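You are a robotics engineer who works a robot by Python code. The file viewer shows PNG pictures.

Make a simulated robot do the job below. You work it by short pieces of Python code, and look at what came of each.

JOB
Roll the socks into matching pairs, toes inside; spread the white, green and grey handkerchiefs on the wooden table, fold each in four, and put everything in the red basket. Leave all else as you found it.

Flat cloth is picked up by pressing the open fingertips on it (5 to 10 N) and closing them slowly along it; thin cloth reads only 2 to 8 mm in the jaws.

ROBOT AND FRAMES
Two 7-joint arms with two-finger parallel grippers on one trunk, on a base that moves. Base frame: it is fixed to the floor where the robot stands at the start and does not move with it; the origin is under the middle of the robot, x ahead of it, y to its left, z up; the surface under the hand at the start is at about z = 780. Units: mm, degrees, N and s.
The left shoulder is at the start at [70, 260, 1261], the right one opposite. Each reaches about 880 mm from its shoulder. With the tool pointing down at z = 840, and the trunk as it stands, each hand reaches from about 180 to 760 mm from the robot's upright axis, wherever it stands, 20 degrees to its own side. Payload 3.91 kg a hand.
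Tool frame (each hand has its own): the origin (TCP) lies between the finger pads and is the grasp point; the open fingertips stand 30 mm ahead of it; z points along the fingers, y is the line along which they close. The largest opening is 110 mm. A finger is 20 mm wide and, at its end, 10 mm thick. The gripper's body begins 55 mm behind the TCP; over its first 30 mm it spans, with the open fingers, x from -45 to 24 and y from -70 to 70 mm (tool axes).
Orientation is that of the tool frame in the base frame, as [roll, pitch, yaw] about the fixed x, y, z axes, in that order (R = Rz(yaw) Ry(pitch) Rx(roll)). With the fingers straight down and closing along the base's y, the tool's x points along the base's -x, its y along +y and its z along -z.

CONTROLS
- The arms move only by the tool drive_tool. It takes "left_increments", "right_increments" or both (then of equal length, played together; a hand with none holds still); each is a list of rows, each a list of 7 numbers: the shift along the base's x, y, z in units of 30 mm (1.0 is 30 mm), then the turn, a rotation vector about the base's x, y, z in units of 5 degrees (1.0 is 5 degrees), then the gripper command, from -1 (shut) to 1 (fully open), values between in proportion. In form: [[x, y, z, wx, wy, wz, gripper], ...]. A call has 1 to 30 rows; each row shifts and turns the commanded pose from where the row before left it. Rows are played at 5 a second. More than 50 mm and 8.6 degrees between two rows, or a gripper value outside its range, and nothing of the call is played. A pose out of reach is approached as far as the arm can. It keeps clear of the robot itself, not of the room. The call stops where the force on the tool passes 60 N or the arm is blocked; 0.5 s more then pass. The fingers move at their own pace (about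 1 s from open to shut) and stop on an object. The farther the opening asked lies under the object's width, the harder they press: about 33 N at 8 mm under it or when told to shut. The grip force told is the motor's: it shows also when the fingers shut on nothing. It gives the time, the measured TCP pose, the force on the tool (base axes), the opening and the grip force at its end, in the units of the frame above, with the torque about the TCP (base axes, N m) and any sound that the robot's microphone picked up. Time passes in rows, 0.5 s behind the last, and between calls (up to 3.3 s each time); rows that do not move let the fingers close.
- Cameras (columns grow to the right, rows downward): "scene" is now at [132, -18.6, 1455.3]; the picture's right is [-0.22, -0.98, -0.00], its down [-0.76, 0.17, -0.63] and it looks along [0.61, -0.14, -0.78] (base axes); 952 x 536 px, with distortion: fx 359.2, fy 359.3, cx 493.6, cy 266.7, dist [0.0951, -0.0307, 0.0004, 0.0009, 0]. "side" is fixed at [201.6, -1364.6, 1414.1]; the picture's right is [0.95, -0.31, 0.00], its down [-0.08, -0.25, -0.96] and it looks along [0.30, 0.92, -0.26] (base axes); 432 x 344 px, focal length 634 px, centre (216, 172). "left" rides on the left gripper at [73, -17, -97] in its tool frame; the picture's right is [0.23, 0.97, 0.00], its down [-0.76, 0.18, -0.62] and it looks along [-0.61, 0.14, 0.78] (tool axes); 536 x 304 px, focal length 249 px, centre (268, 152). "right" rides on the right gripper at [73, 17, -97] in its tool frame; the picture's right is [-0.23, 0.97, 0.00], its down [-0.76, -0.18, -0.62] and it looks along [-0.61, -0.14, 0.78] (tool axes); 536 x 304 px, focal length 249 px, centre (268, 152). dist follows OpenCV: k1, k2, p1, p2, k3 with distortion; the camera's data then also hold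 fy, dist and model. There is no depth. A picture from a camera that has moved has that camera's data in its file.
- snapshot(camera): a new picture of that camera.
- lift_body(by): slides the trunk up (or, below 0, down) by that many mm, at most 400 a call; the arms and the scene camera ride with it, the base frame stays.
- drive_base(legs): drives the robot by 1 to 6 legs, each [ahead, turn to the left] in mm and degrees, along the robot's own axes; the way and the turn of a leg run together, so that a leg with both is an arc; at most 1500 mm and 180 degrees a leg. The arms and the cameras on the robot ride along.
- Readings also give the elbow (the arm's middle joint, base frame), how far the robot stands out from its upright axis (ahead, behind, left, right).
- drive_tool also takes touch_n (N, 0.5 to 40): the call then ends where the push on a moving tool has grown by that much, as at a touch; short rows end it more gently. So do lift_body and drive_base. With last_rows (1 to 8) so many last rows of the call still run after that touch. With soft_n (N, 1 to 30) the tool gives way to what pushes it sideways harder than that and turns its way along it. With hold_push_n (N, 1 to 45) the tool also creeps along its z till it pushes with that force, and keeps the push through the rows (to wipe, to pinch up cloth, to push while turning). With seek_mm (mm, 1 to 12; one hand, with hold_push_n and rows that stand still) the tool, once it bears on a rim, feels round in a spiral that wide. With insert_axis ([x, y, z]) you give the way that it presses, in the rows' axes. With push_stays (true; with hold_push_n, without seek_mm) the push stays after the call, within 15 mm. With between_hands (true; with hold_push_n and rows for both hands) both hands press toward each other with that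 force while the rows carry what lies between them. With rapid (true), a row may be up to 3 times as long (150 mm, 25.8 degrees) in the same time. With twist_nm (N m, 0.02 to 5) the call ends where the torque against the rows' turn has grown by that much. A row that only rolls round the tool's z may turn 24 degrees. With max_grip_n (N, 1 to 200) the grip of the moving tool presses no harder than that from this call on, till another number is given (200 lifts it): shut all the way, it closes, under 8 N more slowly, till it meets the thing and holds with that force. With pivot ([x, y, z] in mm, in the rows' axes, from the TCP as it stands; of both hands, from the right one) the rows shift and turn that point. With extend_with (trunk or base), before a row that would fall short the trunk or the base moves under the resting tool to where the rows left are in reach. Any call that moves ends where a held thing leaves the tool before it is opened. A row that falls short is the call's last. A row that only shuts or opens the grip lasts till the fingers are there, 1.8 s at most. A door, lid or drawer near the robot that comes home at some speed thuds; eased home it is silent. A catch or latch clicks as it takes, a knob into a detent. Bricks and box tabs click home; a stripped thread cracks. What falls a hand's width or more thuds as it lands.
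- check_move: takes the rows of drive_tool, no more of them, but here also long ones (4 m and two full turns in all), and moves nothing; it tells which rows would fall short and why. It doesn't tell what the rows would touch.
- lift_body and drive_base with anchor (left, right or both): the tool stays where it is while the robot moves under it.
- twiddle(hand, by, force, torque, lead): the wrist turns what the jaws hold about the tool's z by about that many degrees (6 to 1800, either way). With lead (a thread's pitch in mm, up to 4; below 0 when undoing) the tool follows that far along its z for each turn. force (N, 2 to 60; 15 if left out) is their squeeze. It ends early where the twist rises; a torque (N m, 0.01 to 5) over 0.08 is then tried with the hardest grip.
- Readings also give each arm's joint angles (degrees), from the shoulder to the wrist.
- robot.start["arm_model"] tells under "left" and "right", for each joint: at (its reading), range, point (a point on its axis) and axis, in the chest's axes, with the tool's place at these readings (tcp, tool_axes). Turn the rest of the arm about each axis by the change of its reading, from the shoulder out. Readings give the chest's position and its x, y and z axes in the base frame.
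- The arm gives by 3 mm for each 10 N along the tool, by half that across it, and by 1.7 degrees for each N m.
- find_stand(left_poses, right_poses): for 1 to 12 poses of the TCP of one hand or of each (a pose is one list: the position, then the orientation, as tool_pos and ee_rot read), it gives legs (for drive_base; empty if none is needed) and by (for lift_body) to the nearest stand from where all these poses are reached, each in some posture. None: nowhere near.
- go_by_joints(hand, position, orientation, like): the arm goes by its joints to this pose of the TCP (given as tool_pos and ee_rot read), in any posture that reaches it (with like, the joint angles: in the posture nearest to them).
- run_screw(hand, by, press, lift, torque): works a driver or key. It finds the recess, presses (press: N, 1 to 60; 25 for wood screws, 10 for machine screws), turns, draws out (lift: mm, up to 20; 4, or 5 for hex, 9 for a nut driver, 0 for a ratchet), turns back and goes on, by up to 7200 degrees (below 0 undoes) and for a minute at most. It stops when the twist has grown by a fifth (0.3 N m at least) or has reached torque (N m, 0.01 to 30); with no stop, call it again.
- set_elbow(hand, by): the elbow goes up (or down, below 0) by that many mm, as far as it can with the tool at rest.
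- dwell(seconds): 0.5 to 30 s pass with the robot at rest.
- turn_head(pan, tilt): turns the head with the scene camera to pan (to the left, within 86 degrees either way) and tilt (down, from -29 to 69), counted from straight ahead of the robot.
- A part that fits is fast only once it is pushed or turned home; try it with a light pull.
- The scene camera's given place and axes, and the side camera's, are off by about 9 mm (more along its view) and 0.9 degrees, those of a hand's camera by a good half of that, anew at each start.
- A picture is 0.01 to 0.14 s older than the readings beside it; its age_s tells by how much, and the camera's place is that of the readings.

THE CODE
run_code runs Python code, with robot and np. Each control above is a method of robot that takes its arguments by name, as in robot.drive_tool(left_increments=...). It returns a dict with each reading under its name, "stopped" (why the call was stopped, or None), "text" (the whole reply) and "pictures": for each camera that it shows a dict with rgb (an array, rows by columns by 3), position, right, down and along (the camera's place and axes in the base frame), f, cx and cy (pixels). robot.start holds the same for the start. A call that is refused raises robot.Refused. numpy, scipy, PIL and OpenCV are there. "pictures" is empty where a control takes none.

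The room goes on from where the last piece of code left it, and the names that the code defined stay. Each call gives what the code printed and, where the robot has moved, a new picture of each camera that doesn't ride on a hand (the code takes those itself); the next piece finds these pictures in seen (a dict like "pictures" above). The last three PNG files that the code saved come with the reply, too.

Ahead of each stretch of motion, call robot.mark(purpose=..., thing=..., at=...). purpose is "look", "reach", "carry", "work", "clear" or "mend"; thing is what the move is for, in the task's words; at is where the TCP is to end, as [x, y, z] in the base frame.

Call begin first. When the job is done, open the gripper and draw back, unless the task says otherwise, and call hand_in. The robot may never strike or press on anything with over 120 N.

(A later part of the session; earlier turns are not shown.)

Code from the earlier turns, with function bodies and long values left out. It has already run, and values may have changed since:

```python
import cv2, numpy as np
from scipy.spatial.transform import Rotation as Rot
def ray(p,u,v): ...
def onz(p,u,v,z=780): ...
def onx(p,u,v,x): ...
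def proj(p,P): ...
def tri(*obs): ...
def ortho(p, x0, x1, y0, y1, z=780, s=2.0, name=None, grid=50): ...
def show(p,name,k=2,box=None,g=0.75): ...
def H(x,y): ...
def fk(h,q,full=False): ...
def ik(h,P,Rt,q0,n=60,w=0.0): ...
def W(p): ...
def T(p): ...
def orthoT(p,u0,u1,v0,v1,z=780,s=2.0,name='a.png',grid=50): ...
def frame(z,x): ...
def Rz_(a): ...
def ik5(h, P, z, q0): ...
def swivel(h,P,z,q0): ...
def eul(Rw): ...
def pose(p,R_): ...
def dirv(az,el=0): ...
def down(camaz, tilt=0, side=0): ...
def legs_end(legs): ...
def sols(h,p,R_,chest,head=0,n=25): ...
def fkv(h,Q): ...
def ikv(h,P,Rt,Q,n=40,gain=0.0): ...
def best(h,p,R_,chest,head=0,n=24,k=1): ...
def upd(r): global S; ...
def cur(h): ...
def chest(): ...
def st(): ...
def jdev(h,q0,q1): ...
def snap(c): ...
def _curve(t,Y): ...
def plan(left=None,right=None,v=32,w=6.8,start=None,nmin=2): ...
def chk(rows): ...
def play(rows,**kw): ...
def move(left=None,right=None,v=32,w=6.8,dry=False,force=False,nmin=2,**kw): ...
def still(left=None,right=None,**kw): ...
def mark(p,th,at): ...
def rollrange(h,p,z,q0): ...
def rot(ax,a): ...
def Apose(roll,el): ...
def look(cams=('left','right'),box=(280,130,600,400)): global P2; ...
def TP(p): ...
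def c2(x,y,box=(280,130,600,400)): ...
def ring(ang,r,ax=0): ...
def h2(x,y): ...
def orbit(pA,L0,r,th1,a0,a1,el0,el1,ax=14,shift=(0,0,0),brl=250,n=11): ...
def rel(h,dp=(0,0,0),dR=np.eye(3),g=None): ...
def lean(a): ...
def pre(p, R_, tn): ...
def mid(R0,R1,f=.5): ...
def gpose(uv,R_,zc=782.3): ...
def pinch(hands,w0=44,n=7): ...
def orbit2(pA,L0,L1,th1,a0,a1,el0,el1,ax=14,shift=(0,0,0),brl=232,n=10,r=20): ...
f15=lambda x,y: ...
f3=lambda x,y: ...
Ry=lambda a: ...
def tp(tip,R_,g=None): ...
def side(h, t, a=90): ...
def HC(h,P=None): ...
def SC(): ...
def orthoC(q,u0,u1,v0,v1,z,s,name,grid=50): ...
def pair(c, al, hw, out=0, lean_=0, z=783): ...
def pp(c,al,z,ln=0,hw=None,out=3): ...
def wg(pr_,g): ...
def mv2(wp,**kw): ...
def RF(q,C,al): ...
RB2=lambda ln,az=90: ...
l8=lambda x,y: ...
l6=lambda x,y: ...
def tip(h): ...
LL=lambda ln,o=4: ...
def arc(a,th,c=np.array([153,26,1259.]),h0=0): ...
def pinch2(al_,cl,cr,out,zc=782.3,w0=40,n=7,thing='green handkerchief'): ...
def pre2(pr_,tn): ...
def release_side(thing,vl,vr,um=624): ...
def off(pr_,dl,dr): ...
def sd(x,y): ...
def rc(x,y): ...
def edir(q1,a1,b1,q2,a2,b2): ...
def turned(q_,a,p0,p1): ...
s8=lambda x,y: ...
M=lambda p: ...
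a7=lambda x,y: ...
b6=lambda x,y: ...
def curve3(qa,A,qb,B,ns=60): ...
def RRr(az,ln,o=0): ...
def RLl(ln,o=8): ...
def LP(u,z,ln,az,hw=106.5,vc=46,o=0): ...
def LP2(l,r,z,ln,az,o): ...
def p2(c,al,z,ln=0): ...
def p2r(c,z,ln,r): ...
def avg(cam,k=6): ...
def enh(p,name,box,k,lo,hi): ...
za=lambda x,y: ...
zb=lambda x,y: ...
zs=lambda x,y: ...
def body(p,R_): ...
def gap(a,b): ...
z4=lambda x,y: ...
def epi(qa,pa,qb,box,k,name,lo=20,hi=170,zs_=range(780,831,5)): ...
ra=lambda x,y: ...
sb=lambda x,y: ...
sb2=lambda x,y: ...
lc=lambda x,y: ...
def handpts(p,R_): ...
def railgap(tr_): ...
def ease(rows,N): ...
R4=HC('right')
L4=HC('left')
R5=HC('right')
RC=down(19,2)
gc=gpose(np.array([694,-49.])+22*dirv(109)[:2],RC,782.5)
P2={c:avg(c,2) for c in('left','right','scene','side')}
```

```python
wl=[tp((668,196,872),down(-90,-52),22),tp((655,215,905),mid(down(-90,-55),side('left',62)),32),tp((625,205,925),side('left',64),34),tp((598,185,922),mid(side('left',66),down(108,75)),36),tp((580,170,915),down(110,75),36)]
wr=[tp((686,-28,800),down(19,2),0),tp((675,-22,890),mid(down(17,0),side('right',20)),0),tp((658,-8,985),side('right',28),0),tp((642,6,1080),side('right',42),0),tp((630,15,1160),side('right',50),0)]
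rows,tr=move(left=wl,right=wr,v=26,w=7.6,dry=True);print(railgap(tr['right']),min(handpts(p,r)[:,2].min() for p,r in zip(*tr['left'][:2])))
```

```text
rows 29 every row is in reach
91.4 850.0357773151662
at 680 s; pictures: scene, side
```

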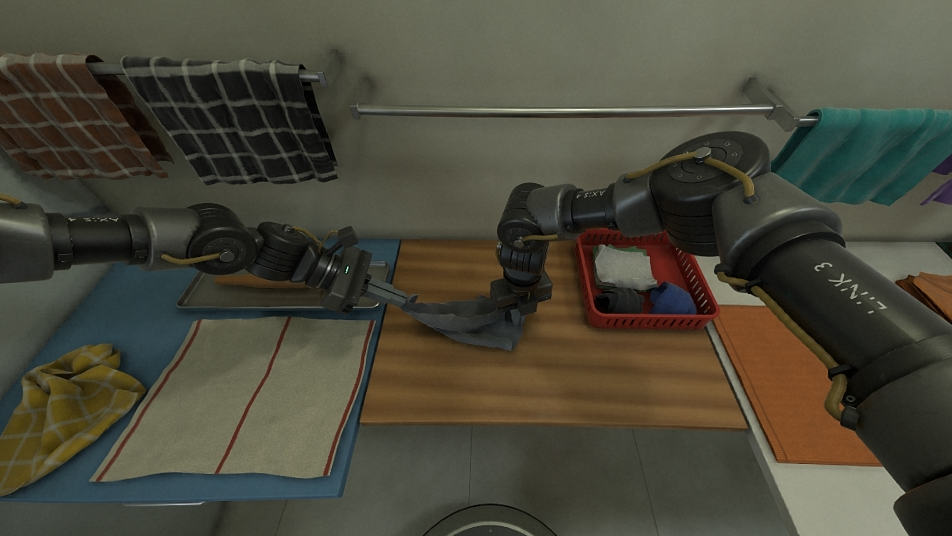

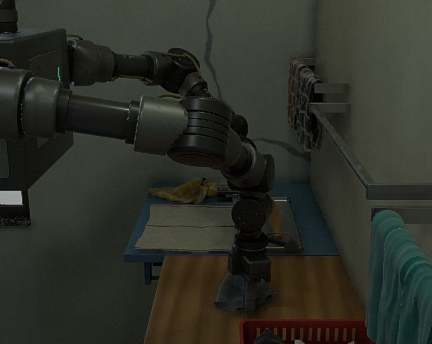

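```python
mark('carry','grey handkerchief',wr[-1][0]);play(rows);upd(robot.dwell(seconds=1.5));st();look(cams=('left','side'),box=(380,130,700,370))
```

```text
> left joints allow a turn about the tool's z of: [220.0, -120.0]
  > right joints allow a turn about the tool's z of: [170.0, -180.0]
t 688.1 stopped None chest [ 153.   26. 1258.] 0.2
  left [570.8 197.3 922.7] z [ 0.33 -0.9  -0.27] x [-0.08  0.25 -0.96] F [ 0.2 -0.2  0.7] open 34.4 grip 0.1 q [44, 62, -89, 118, 2, 9, 48] elb [ 363.  607. 1112.]
  right [ 629.6   -8.8 1176.6] z [-0.    0.77 -0.64] x [1.   0.01 0.  ] F [-0.3 -1.1 -0.7] open 1.9 grip 32.3 q [98, 37, -83, 116, -46, 16, 2] elb [ 542. -434. 1307.]
at 688 s; pictures: scene, side, a.png, b.png, c.png
```

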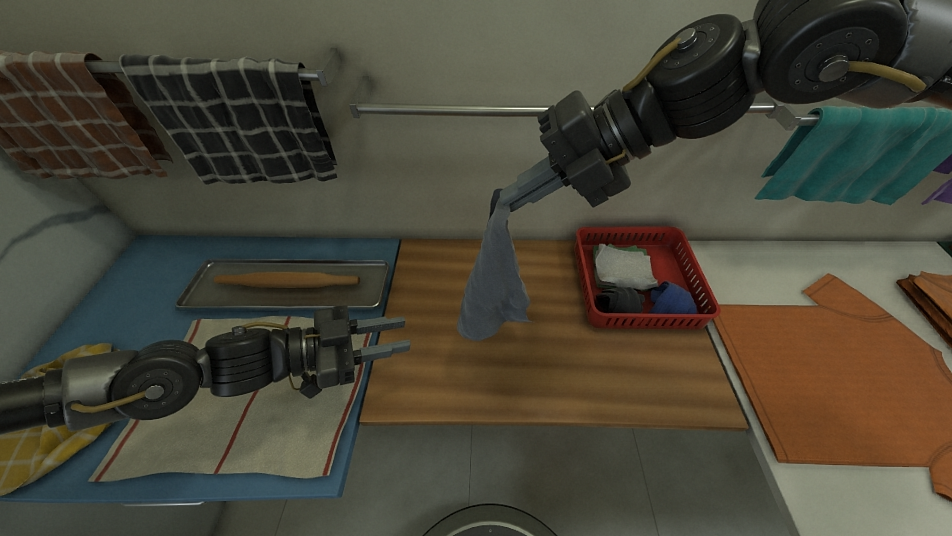

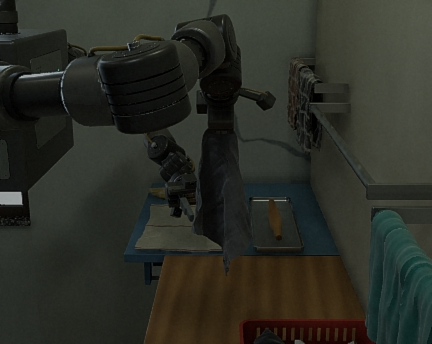

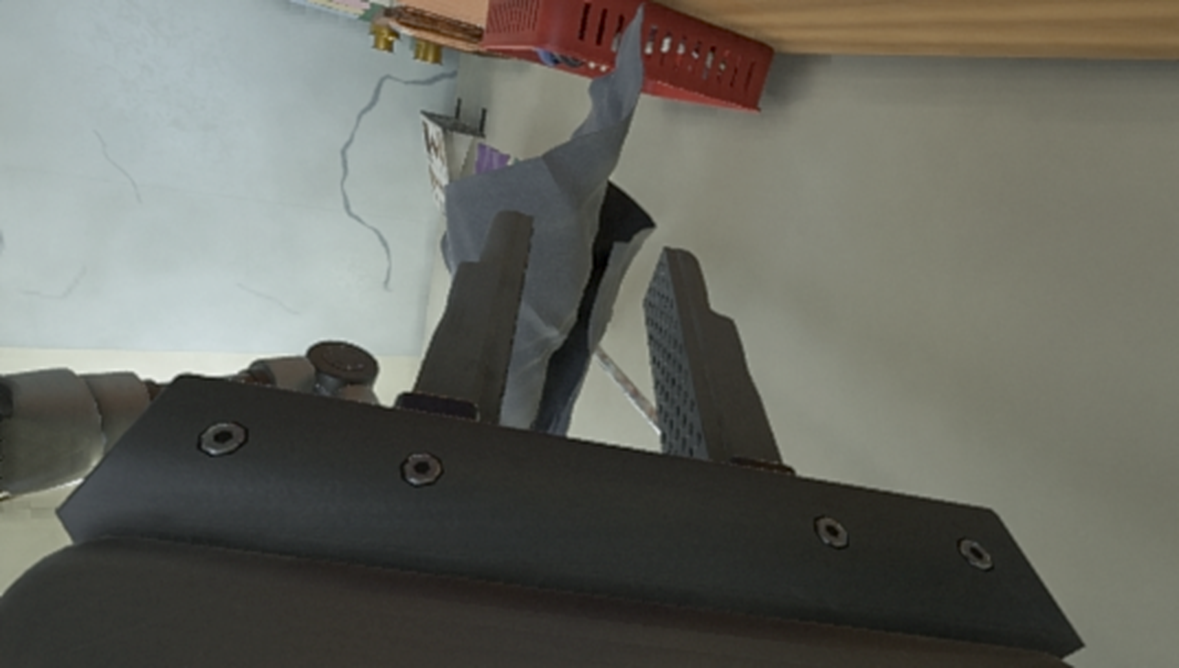

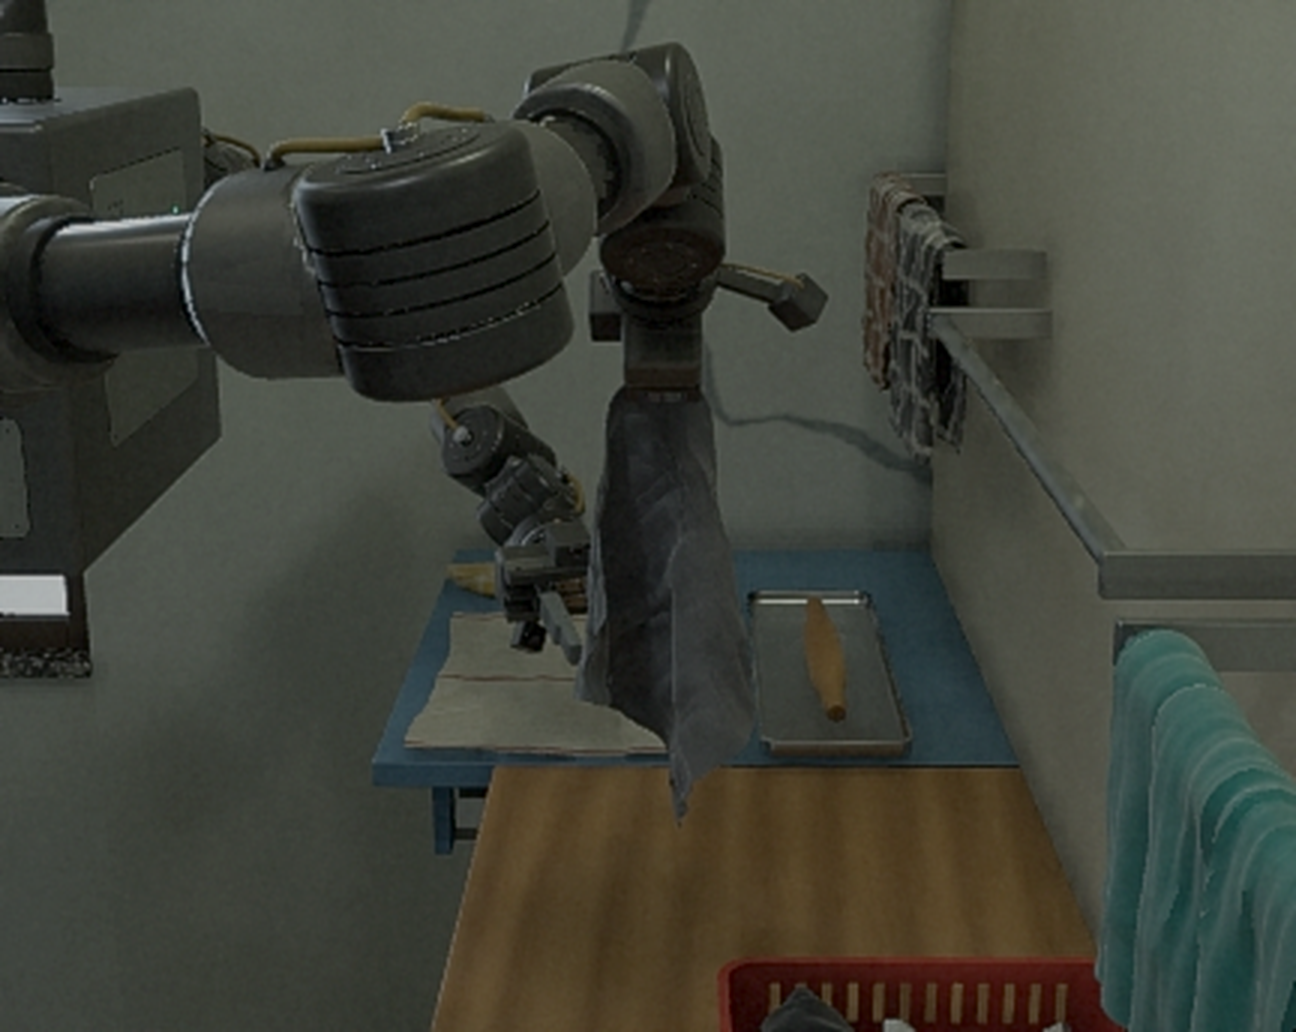

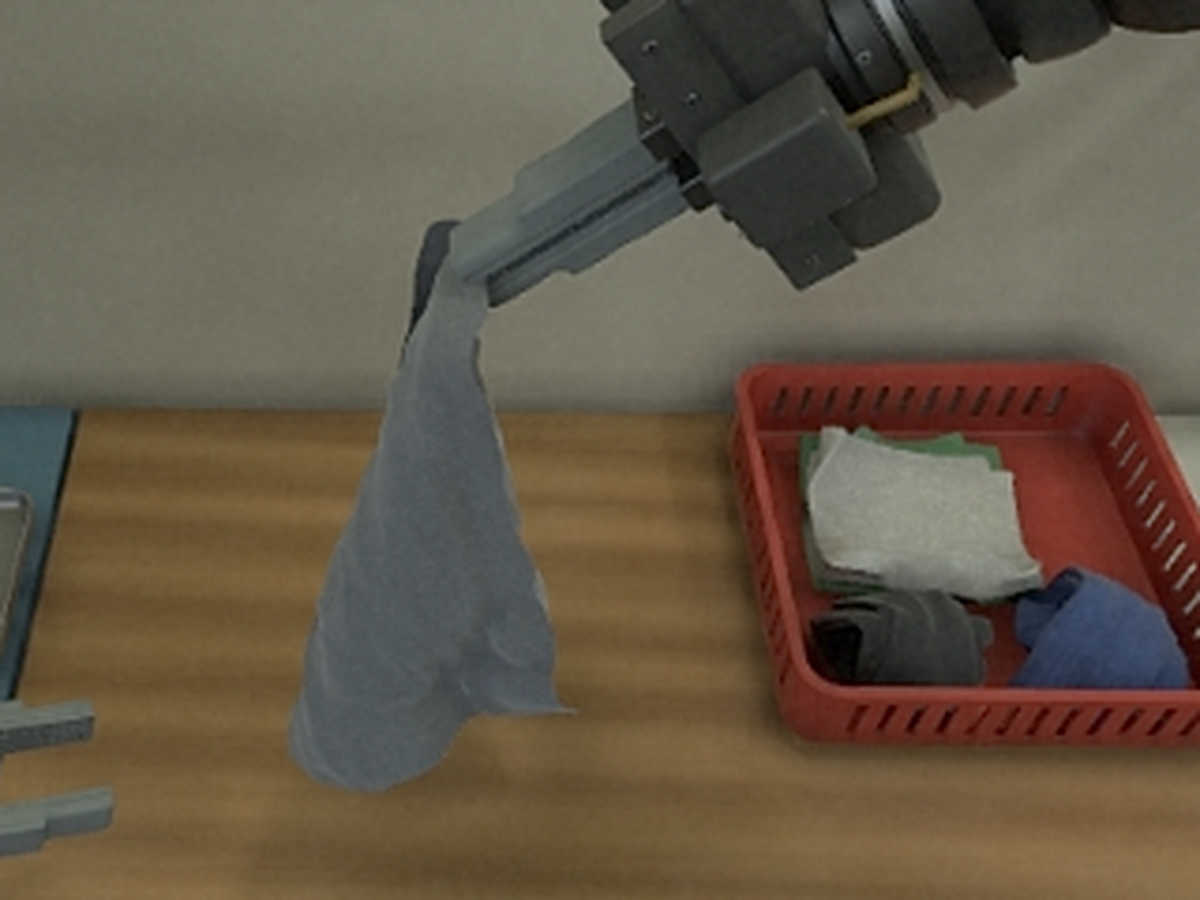

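```python
P2={c:avg(c,8) for c in('left','right','scene','side')}
enh(P2['left'],'a.png',(185,0,335,200),6,10,140)
enh(P2['side'],'b.png',(175,110,275,290),6.5,5,85)
enh(P2['scene'],'c.png',(440,175,550,355),6.5,35,135)
```

```text
at 692 s; pictures: a.png, b.png, c.png
```

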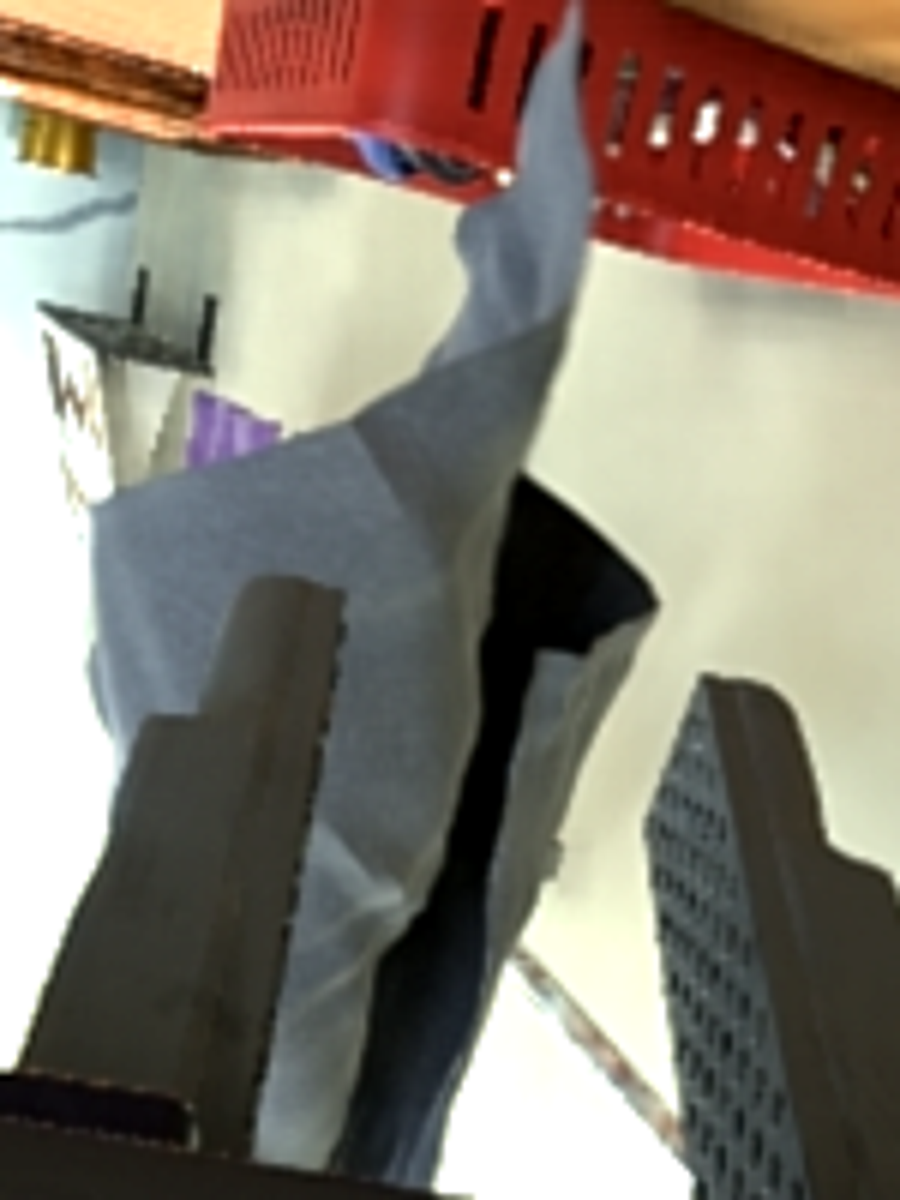

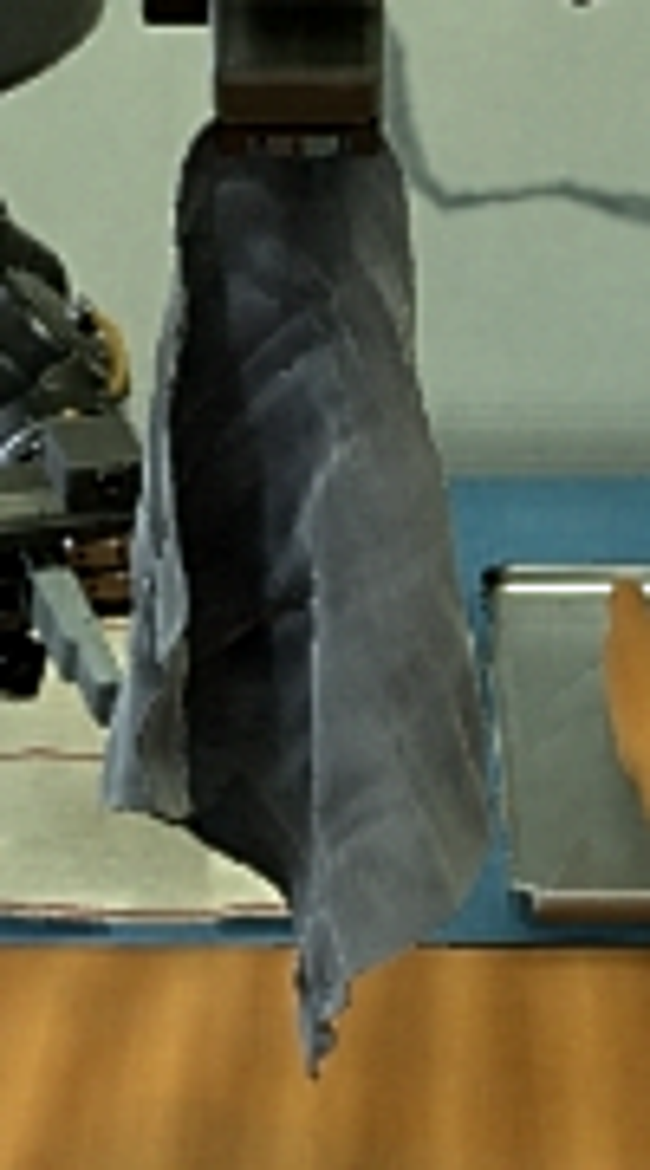

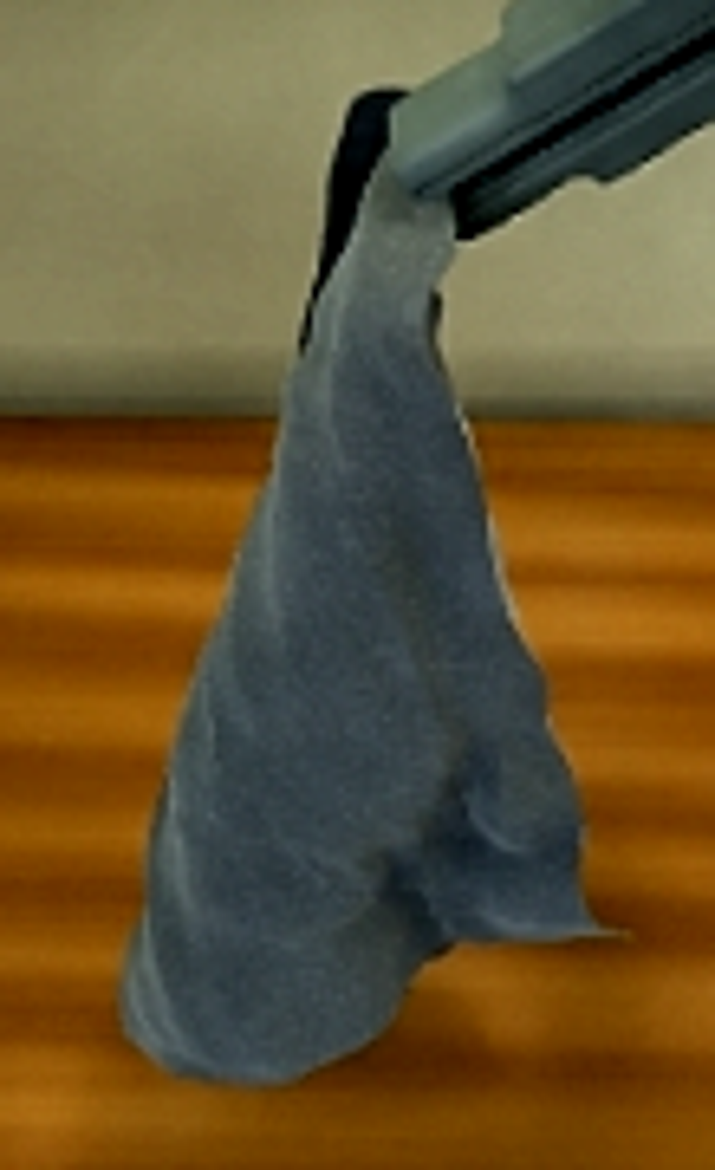

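```python
show(P2['right'],'a.png',2.2)
```

```text
at 692 s; pictures: a.png
```

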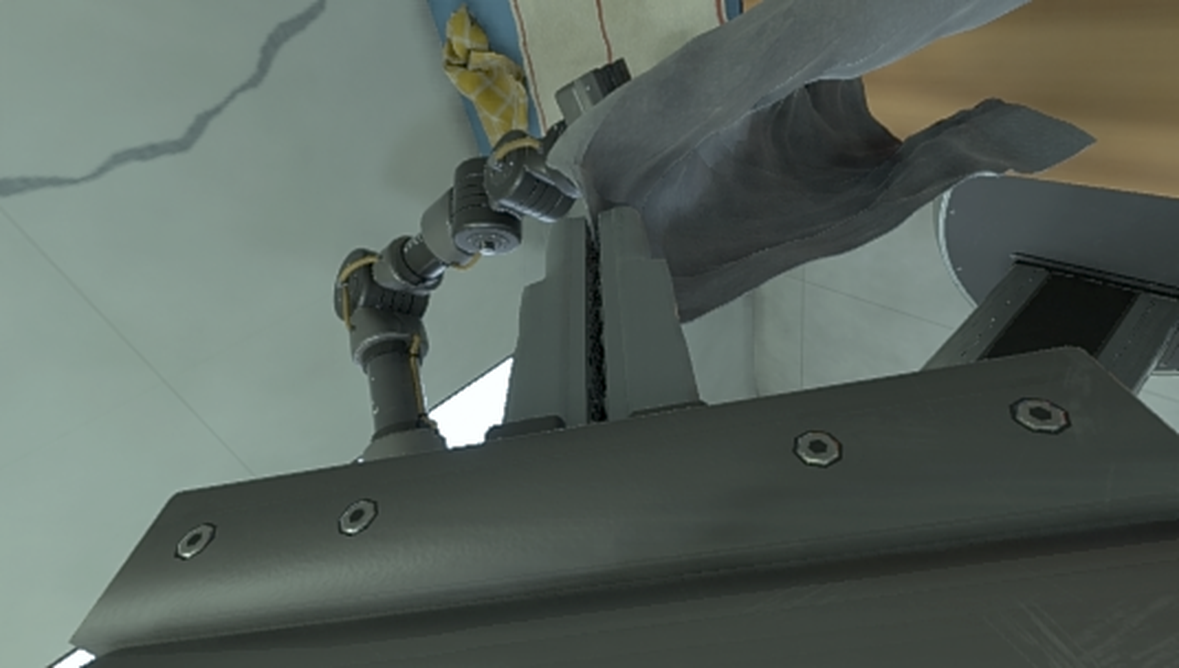

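```python
Rr_=HC('right');Ll_=HC('left');Sd=TP(P2['side']);Sc=SC()
sc=lambda x,y:(440+(x+.5)/6.5-.5,175+(y+.5)/6.5-.5)
sb=lambda x,y:(175+(x+.5)/6.5-.5+0.4,110+(y+.5)/6.5-.5+3.4)
la=lambda x,y:(185+(x+.5)/6-.5,(y+.5)/6-.5)
print(tip('right').round())
print('D r+scene',tri((Rr_,*h2(1096,140)),(Sc,*sc(632,937))))
print('D r+side',tri((Rr_,*h2(1096,140)),(Sd,*sb(186,818))))
print('D scene+side',tri((Sc,*sc(632,937)),(Sd,*sb(186,818))))
print('edge pt',tri((Rr_,*h2(990,98)),(Sc,*sc(450,943))))
print('edge pt2',tri((Rr_,*h2(900,142)),(Sc,*sc(400,1005))))
print('A',tri((Ll_,*la(578,0)),(Sd,*sb(314,1078))))
print('near bulge',tri((Ll_,*la(93,510)),(Sc,*sc(250,1083))))
ch0=chest()[0]
for c,rot,tl in[((660,60),-105,40),((690,100),-105,40),((690,100),-120,35),((700,140),-95,42)]:
    Rr2=Rz_(rot)@side('right',tl);a=tp((*c,1160),Rr2);o=[best('right',a[0],a[1],ch0,0)]
    d=np.array([*c,930.])+Rz_(rot)@np.array([-45,-65,0])
    for az in(170,155,140):
        b=tp(d,down(az,72));o.append((az,best('left',b[0],b[1],ch0,0)[0]))
    print(c,rot,d.round(),o)
```

```text
[ 629.   14. 1157.]
D r+scene (array([583.20398461, -41.26872694, 964.3265631 ]), [2.1, 2.1])
D r+side (array([588.18993771, -39.15200028, 956.34667285]), [7.2, 7.2])
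D scene+side (array([592.35776688, -44.2190795 , 953.35932966]), [3.0, 3.0])
edge pt (array([590.3537535 ,   1.87772474, 949.48849885]), [2.4, 2.4])
edge pt2 (array([569.88186349,  22.31594023, 964.40843344]), [11.3, 11.3])
A (array([632.78489704,  37.29367643, 831.60355814]), [0.1, 0.1])
near bulge (array([562.98688472,  48.62798284, 923.67944659]), [1.4, 1.4])
Traceback (most recent call last):
  File "code238", line 15, in <module>
    Rr2=Rz_(rot)@side('right',tl);a=tp((*c,1160),Rr2);o=[best('right',a[0],a[1],ch0,0)]
                 ~~~~^^^^^^^^^^^^
  File "code71", line 2, in side
    return Ry(a)@frame(dirv(-t if h=='left' else t),UP)
           ~~^^^
  File "code66", line 1, in <lambda>
    Ry=lambda a:rot([0,1,0],a)
                ~~~^^^^^^^^^^^
TypeError: 'int' object is not callable
at 692 s; pictures: none, as the robot has not moved
```

```python
def rot(ax,a):
    ax=np.array(ax,float);return Rot.from_rotvec(np.radians(a)*ax/np.linalg.norm(ax)).as_matrix()
print(side('right',50).round(2),cur('right')[1].round(2),Rz_(30).round(2))
for cc_,ro_,tl_ in[((660,60),-105,40),((690,100),-105,40),((690,100),-120,35),((660,40),-135,30),((700,140),-95,42)]:
    Rr2=Rz_(ro_)@side('right',tl_);a=tp((*cc_,1160),Rr2);o=[best('right',a[0],a[1],ch0,0)]
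    d=np.array([*cc_,955.])+Rz_(ro_)@np.array([-44,-56,0])
    for az in(170,155,140):
        b=tp(d,down(az,72));o.append((az,best('left',b[0],b[1],ch0,0)[0]))
    print(cc_,ro_,d.round(),o)
```

```text
[[ 1.    0.    0.  ]
 [ 0.   -0.64  0.77]
 [ 0.   -0.77 -0.64]] [[ 1.    0.   -0.  ]
 [ 0.01 -0.64  0.77]
 [ 0.   -0.77 -0.64]] [[ 0.87 -0.5   0.  ]
 [ 0.5   0.87  0.  ]
 [ 0.    0.    1.  ]]
(660, 60) -105 [617. 117. 955.] [(4, [139, -18, -113, 105, -71, 7, 133]), (170, 9), (155, 8), (140, 10)]
(690, 100) -105 [647. 157. 955.] [(1, [131, -21, -109, 90, -79, 5, 122]), (170, 10), (155, 10), (140, 14)]
(690, 100) -120 [664. 166. 955.] [(-4, [134, -28, -117, 77, -78, 22, 126]), (170, 12), (155, 12), (140, 17)]
(660, 40) -135 [652. 111. 955.] [(2, [134, -21, -115, 86, -81, 27, 140]), (170, 14), (155, 12), (140, 15)]
(700, 140) -95 [648. 189. 955.] [(0, [131, -23, -110, 87, -74, 1, 114]), (170, 9), (155, 10), (140, 14)]
at 692 s; pictures: none, as the robot has not moved
```

```python
for zz in(1125,):
  for cc_ in[(660,0),(700,40),(640,-40)]:
    for ro_ in(-120,-140,-160):
        o=[]
        for tl_ in(30,15,0,-15,-30):
            Rr2=Rz_(ro_)@side('right',tl_);a=tp((*cc_,zz),Rr2);o.append(best('right',a[0],a[1],ch0,0)[0])
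        d=np.array([*cc_,zz-200.])+Rz_(ro_)@np.array([-44,-56,0]);o2=[]
        for da in(0,-15):
            b=tp(d,down(270+ro_+da,72));o2.append(best('left',b[0],b[1],ch0,0)[0])
        print(zz,cc_,ro_,o,d.round(),o2)
```

```text
1125 (660, 0) -120 [10, 17, 23, 25, 25] [634.  66. 925.] [18, 19]
1125 (660, 0) -140 [6, 14, 23, 27, 31] [658.  71. 925.] [24, 32]
1125 (660, 0) -160 [0, 12, 12, 15, 18] [682.  68. 925.] [40, 50]
1125 (700, 40) -120 [6, 11, 14, 15, 13] [674. 106. 925.] [21, 24]
1125 (700, 40) -140 [-1, 6, 14, 21, 26] [698. 111. 925.] [30, 39]
1125 (700, 40) -160 [-10, 3, 15, 19, 22] [722. 108. 925.] [47, 59]
1125 (640, -40) -120 [15, 22, 25, 27, 26] [614.  26. 925.] [18, 18]
1125 (640, -40) -140 [10, 19, 23, 27, 30] [638.  31. 925.] [23, 29]
1125 (640, -40) -160 [6, 8, 9, 13, 17] [662.  28. 925.] [36, 47]
at 692 s; pictures: none, as the robot has not moved
```

```python
wr=[tp((643,3,1143),Rz_(-67)@side('right',31),0),tp((655,-10,1128),Rz_(-135)@side('right',15),0)]
wl=[tp((580,158,916),down(120,74),34),tp((582,142,918),down(130,72),34)]
rows,tr=move(left=wl,right=wr,v=20,w=5,dry=True);rows=ease(rows,30);print(chk(rows),max(np.linalg.norm(a[:,3:6],axis=1).max()*5 for a in rows.values()),railgap(tr['right']))
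if max(np.linalg.norm(a[:,3:6],axis=1).max()*5 for a in rows.values())<8.55 and 'short' not in chk(rows):
    mark('reach','grey handkerchief',(625,85,930));play(rows);upd(robot.dwell(seconds=1));st();look(cams=('left','side'),box=(380,130,700,370))
```

```text
rows 28 every row is in reach
every row is in reach 9.632655537884357 127.3
at 692 s; pictures: scene, side
```

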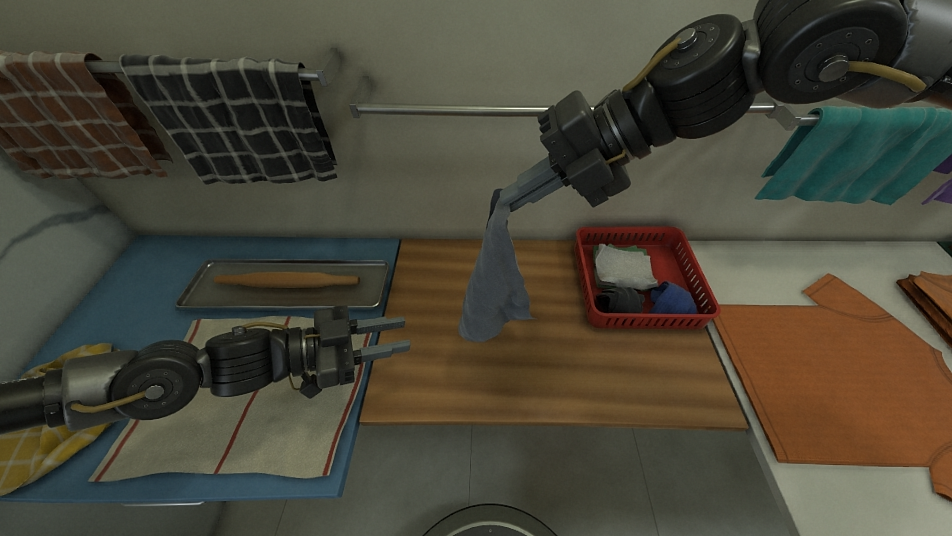

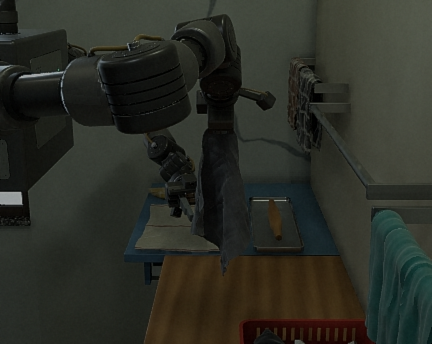

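```python
def ease(rows,N,k=0.5):
    o={}
    for h,a in rows.items():
        c=np.r_[np.zeros((1,6)),np.cumsum(a[:,:6],0)];s=np.linspace(0,1,N+1);s=(s-np.sin(2*np.pi*s)/(2*np.pi)*k)*len(a)
        cc=np.stack([np.interp(s,np.arange(len(c)),c[:,j]) for j in range(6)],1);g=np.interp(s[1:],np.arange(1,len(a)+1),a[:,6])
        o[h]=np.c_[np.diff(cc,axis=0),g]
    return o
rows,tr=plan(wl,wr,20,5);mx=max(np.linalg.norm(a[:,3:6],axis=1).max()*5 for a in rows.values());print(mx,chk(rows),np.linalg.norm(rows['right_increments'][:,3:6],axis=1).round(1)*5)
mark('reach','grey handkerchief',(625,85,930));play(rows);upd(robot.dwell(seconds=1));st();look(cams=('left','side'),box=(380,130,700,370))
```

```text
6.132390568327201 every row is in reach [3.  3.5 4.  4.5 5.  5.  5.5 5.5 6.  6.  6.  5.5 5.5 5.  5.  5.5 6.  6.
 6.  6.  6.  5.5 5.5 5.  4.5 3.5 3.  2. ]
  > left joints allow a turn about the tool's z of: [210.0, -130.0]
  > right joints allow a turn about the tool's z of: [30.0, -210.0]
t 698.9 stopped None chest [ 153.   26. 1258.] 0.2
  left [563.7 163.8 927. ] z [ 0.61 -0.73 -0.3 ] x [-0.2   0.23 -0.95] F [-0.1 -0.4  0.5] open 34.4 grip 0.0 q [34, 56, -88, 130, 19, -21, 41] elb [ 352.  585. 1063.]
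  right [ 649.7   -4.  1157.1] z [ 0.19 -0.18 -0.97] x [-0.7  -0.71 -0.01] F [-0.2 -0.1 -0.1] open 1.9 grip 32.3 q [130, -5, -115, 98, -70, 27, 142] elb [ 519. -175. 1489.]
at 699 s; pictures: scene, side, a.png, b.png, c.png
```

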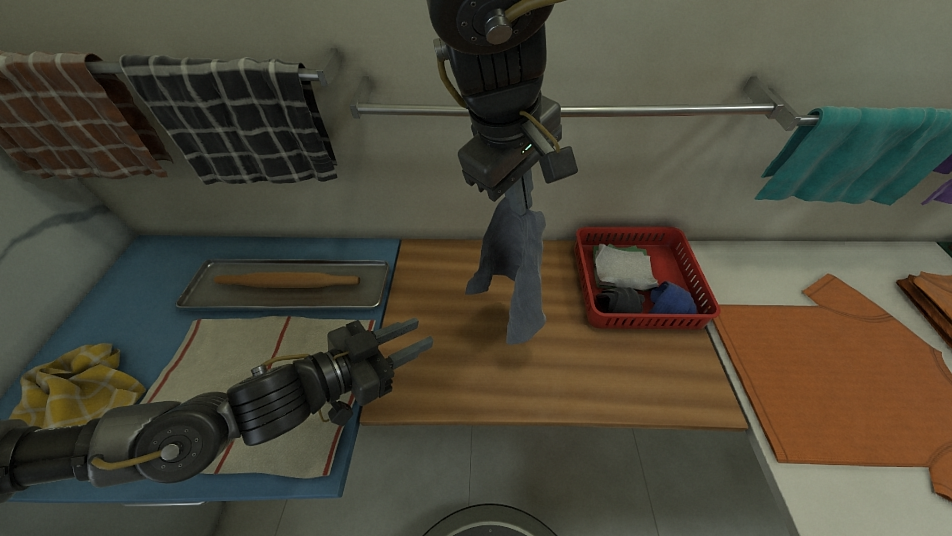

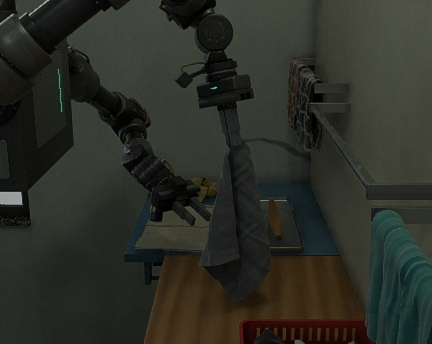

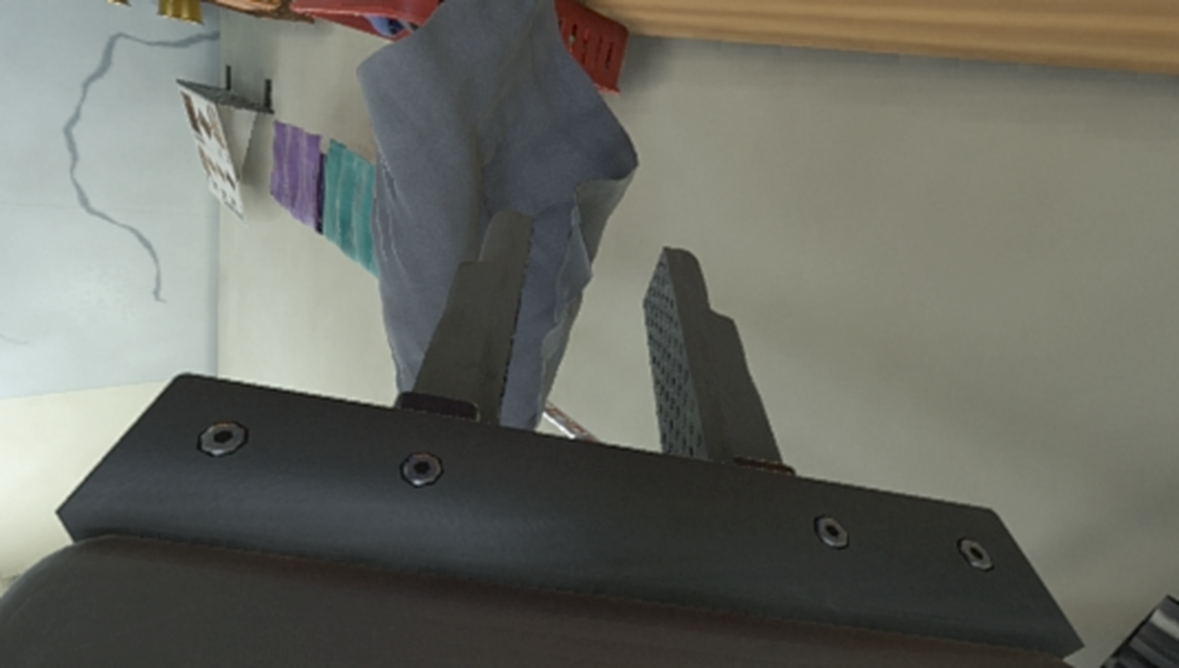

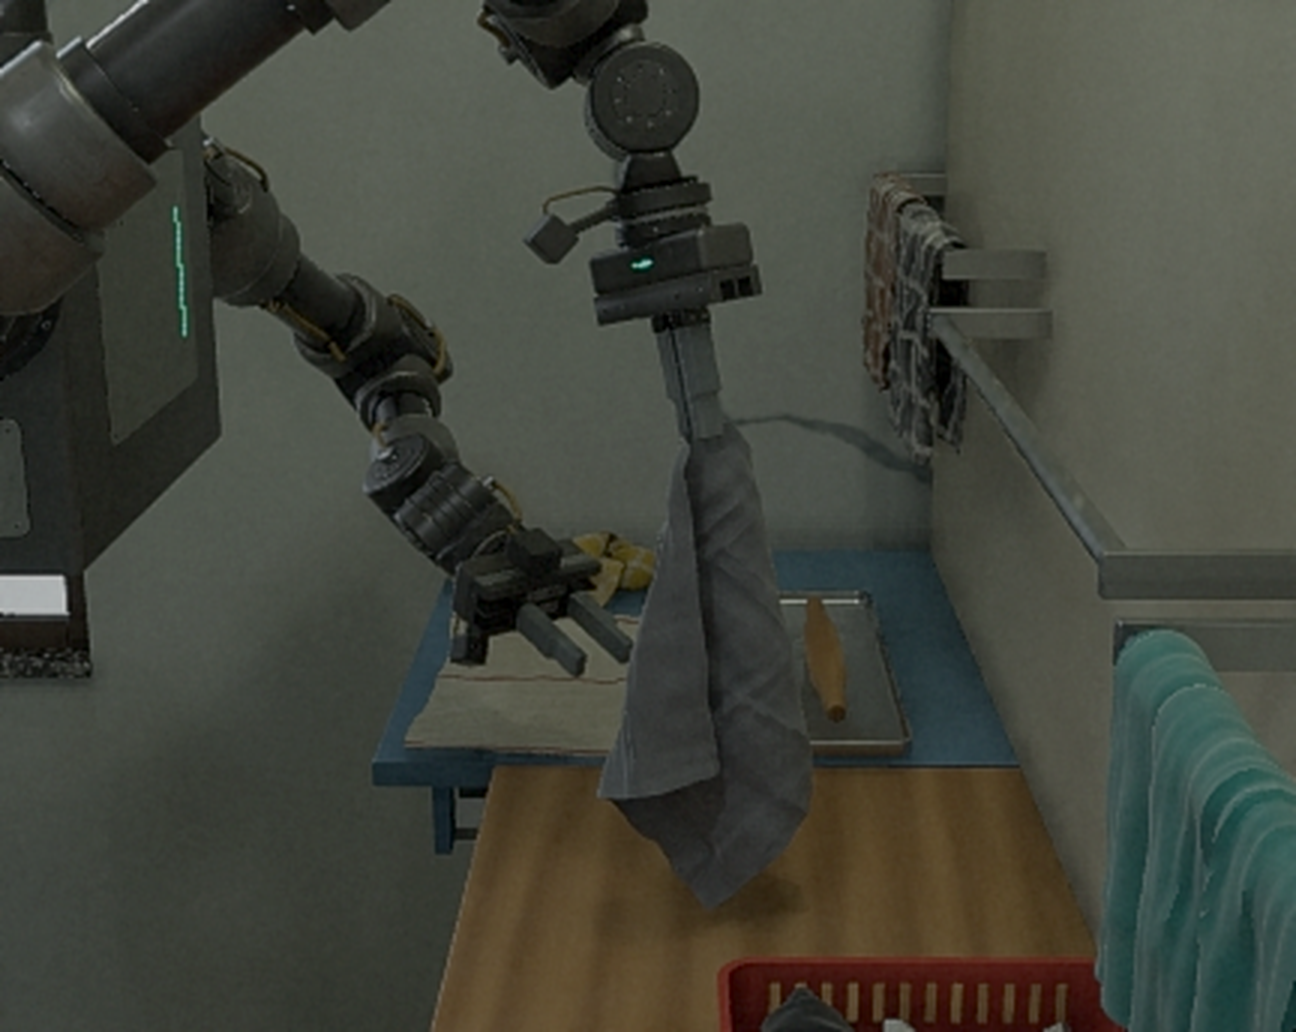

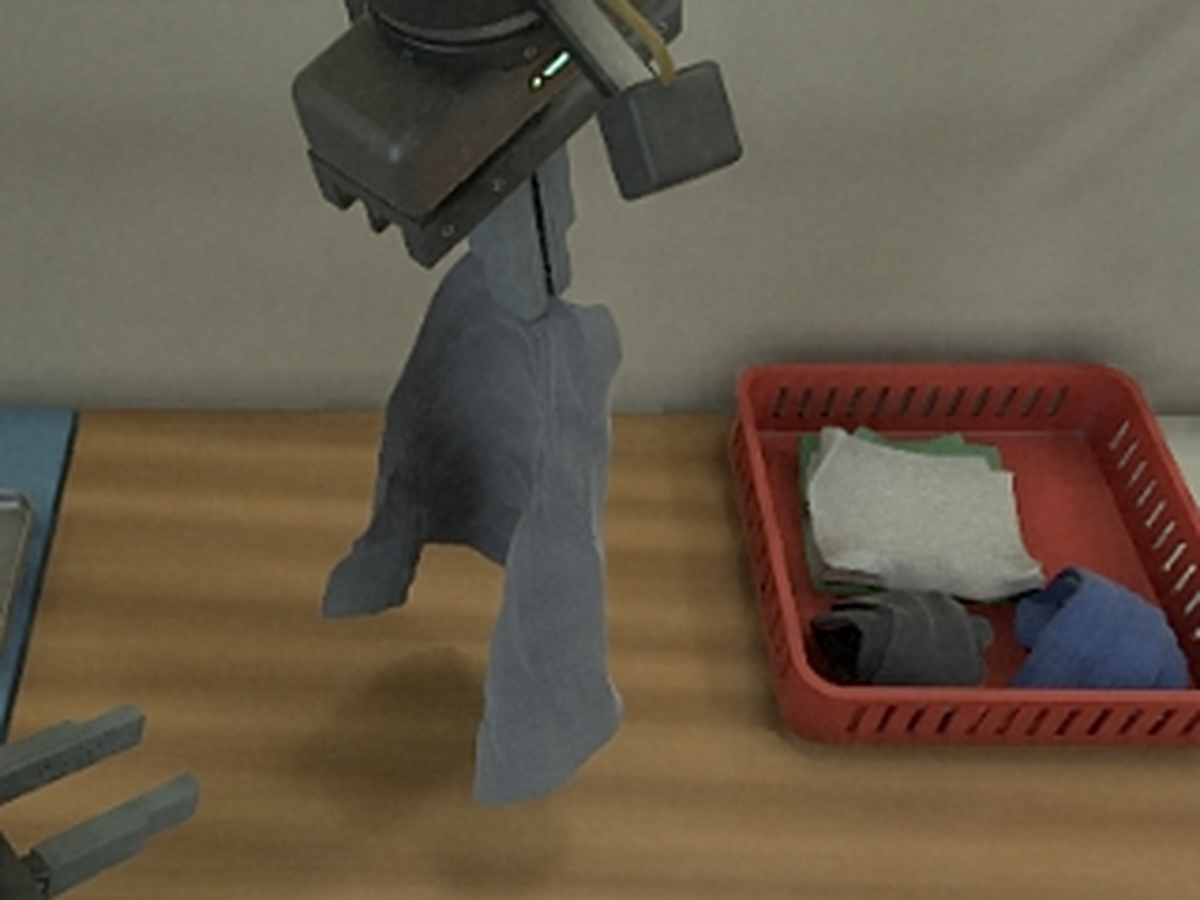

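```python
P2={c:avg(c,6) for c in('left','right','scene','side')}
enh(P2['left'],'a.png',(220,40,320,200),7,40,150)
enh(P2['scene'],'c.png',(455,230,535,310),12,35,135);show(P2['right'],'b.png',2.2)
```

```text
at 699 s; pictures: a.png, c.png, b.png
```

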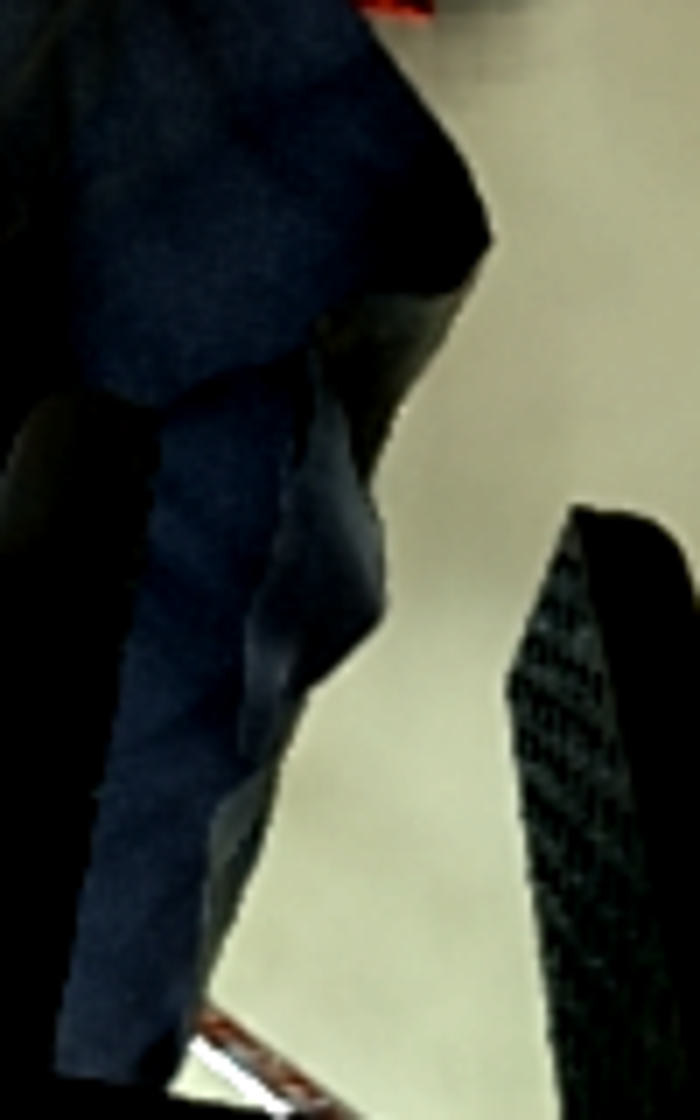

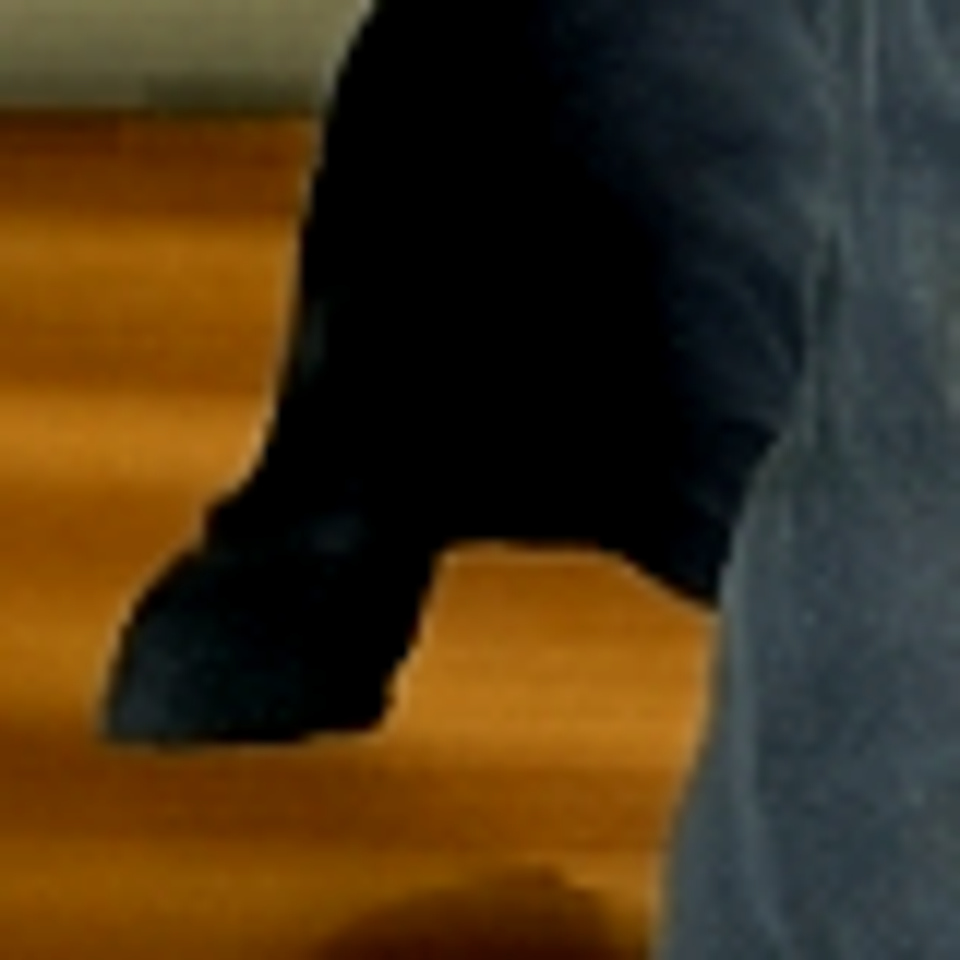

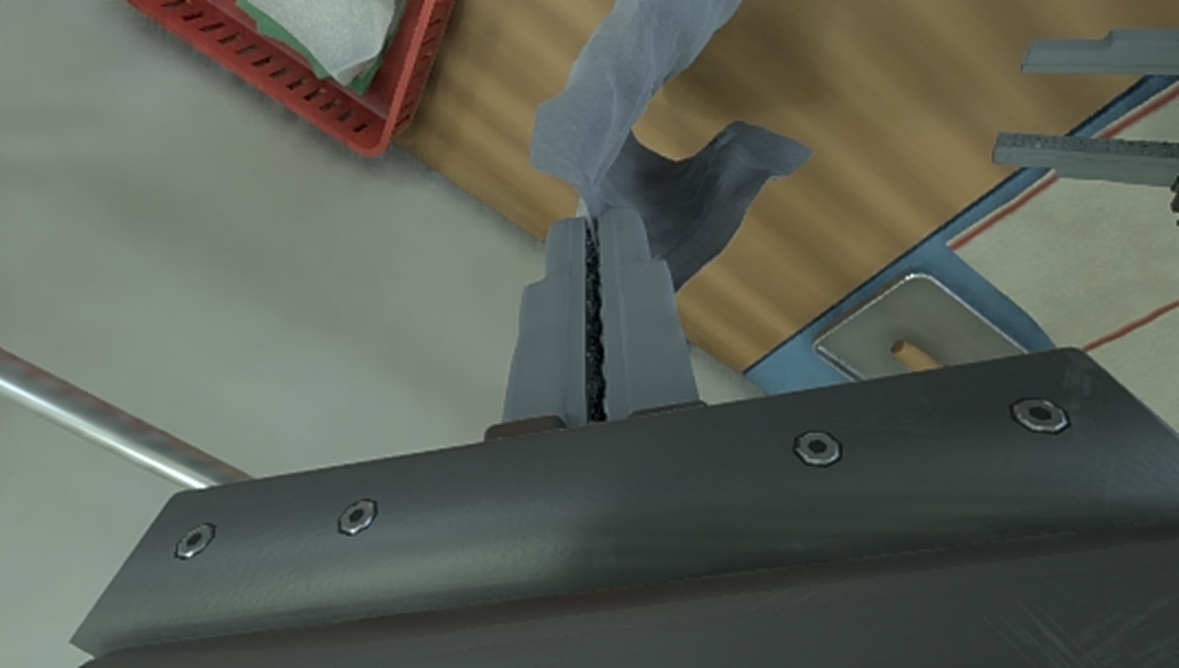

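```python
Rr_=HC('right');Ll_=HC('left');Sc=SC()
la=lambda x,y:(220+(x+.5)/7-.5,40+(y+.5)/7-.5)
sc=lambda x,y:(455+(x+.5)/12-.5,230+(y+.5)/12-.5)
print('D r+s',tri((Rr_,*h2(812,153)),(Sc,*sc(103,742))))
print('knee r+s',tri((Rr_,*h2(738,121)),(Sc,*sc(385,722))))
print('up r+s',tri((Rr_,*h2(775,177)),(Sc,*sc(205,520))))
def epi2(qa,pa,qb,box,k,name,lo,hi,zs_):
    epi(qa,pa,qb,box,k,name,lo,hi,zs_)
epi(Rr_,[h2(812,153),h2(738,121),h2(775,177)],Ll_,(220,40,320,200),7,'a.png',20,110,range(890,991,10))
print(proj(Rr_,tip('left')+cur('left')[1]@np.array([0,17,0]))*2.2,proj(Rr_,tip('left')+cur('left')[1]@np.array([0,-17,0]))*2.2)
for z in(910,920,930,940):print(onz(Rr_,*h2(812,153),z).round(),proj(Ll_,onz(Rr_,*h2(812,153),z)).round())
```

```text
D r+s (array([660.12686201,  79.89734224, 928.28366159]), [1.8, 1.8])
knee r+s (array([677.0706643 ,  39.06085181, 909.37918462]), [2.0, 2.0])
up r+s (array([669.53666248,  62.40999341, 968.77565053]), [0.7, 0.7])
[[1010.25205316  129.11071017]] [[1034.74157699   59.20906099]]
[666.  88. 910.] [[294.  93.]]
[663.  84. 920.] [[287. 102.]]
[661.  81. 930.] [[281. 111.]]
[658.  78. 940.] [[274. 120.]]
at 699 s; pictures: a.png
```

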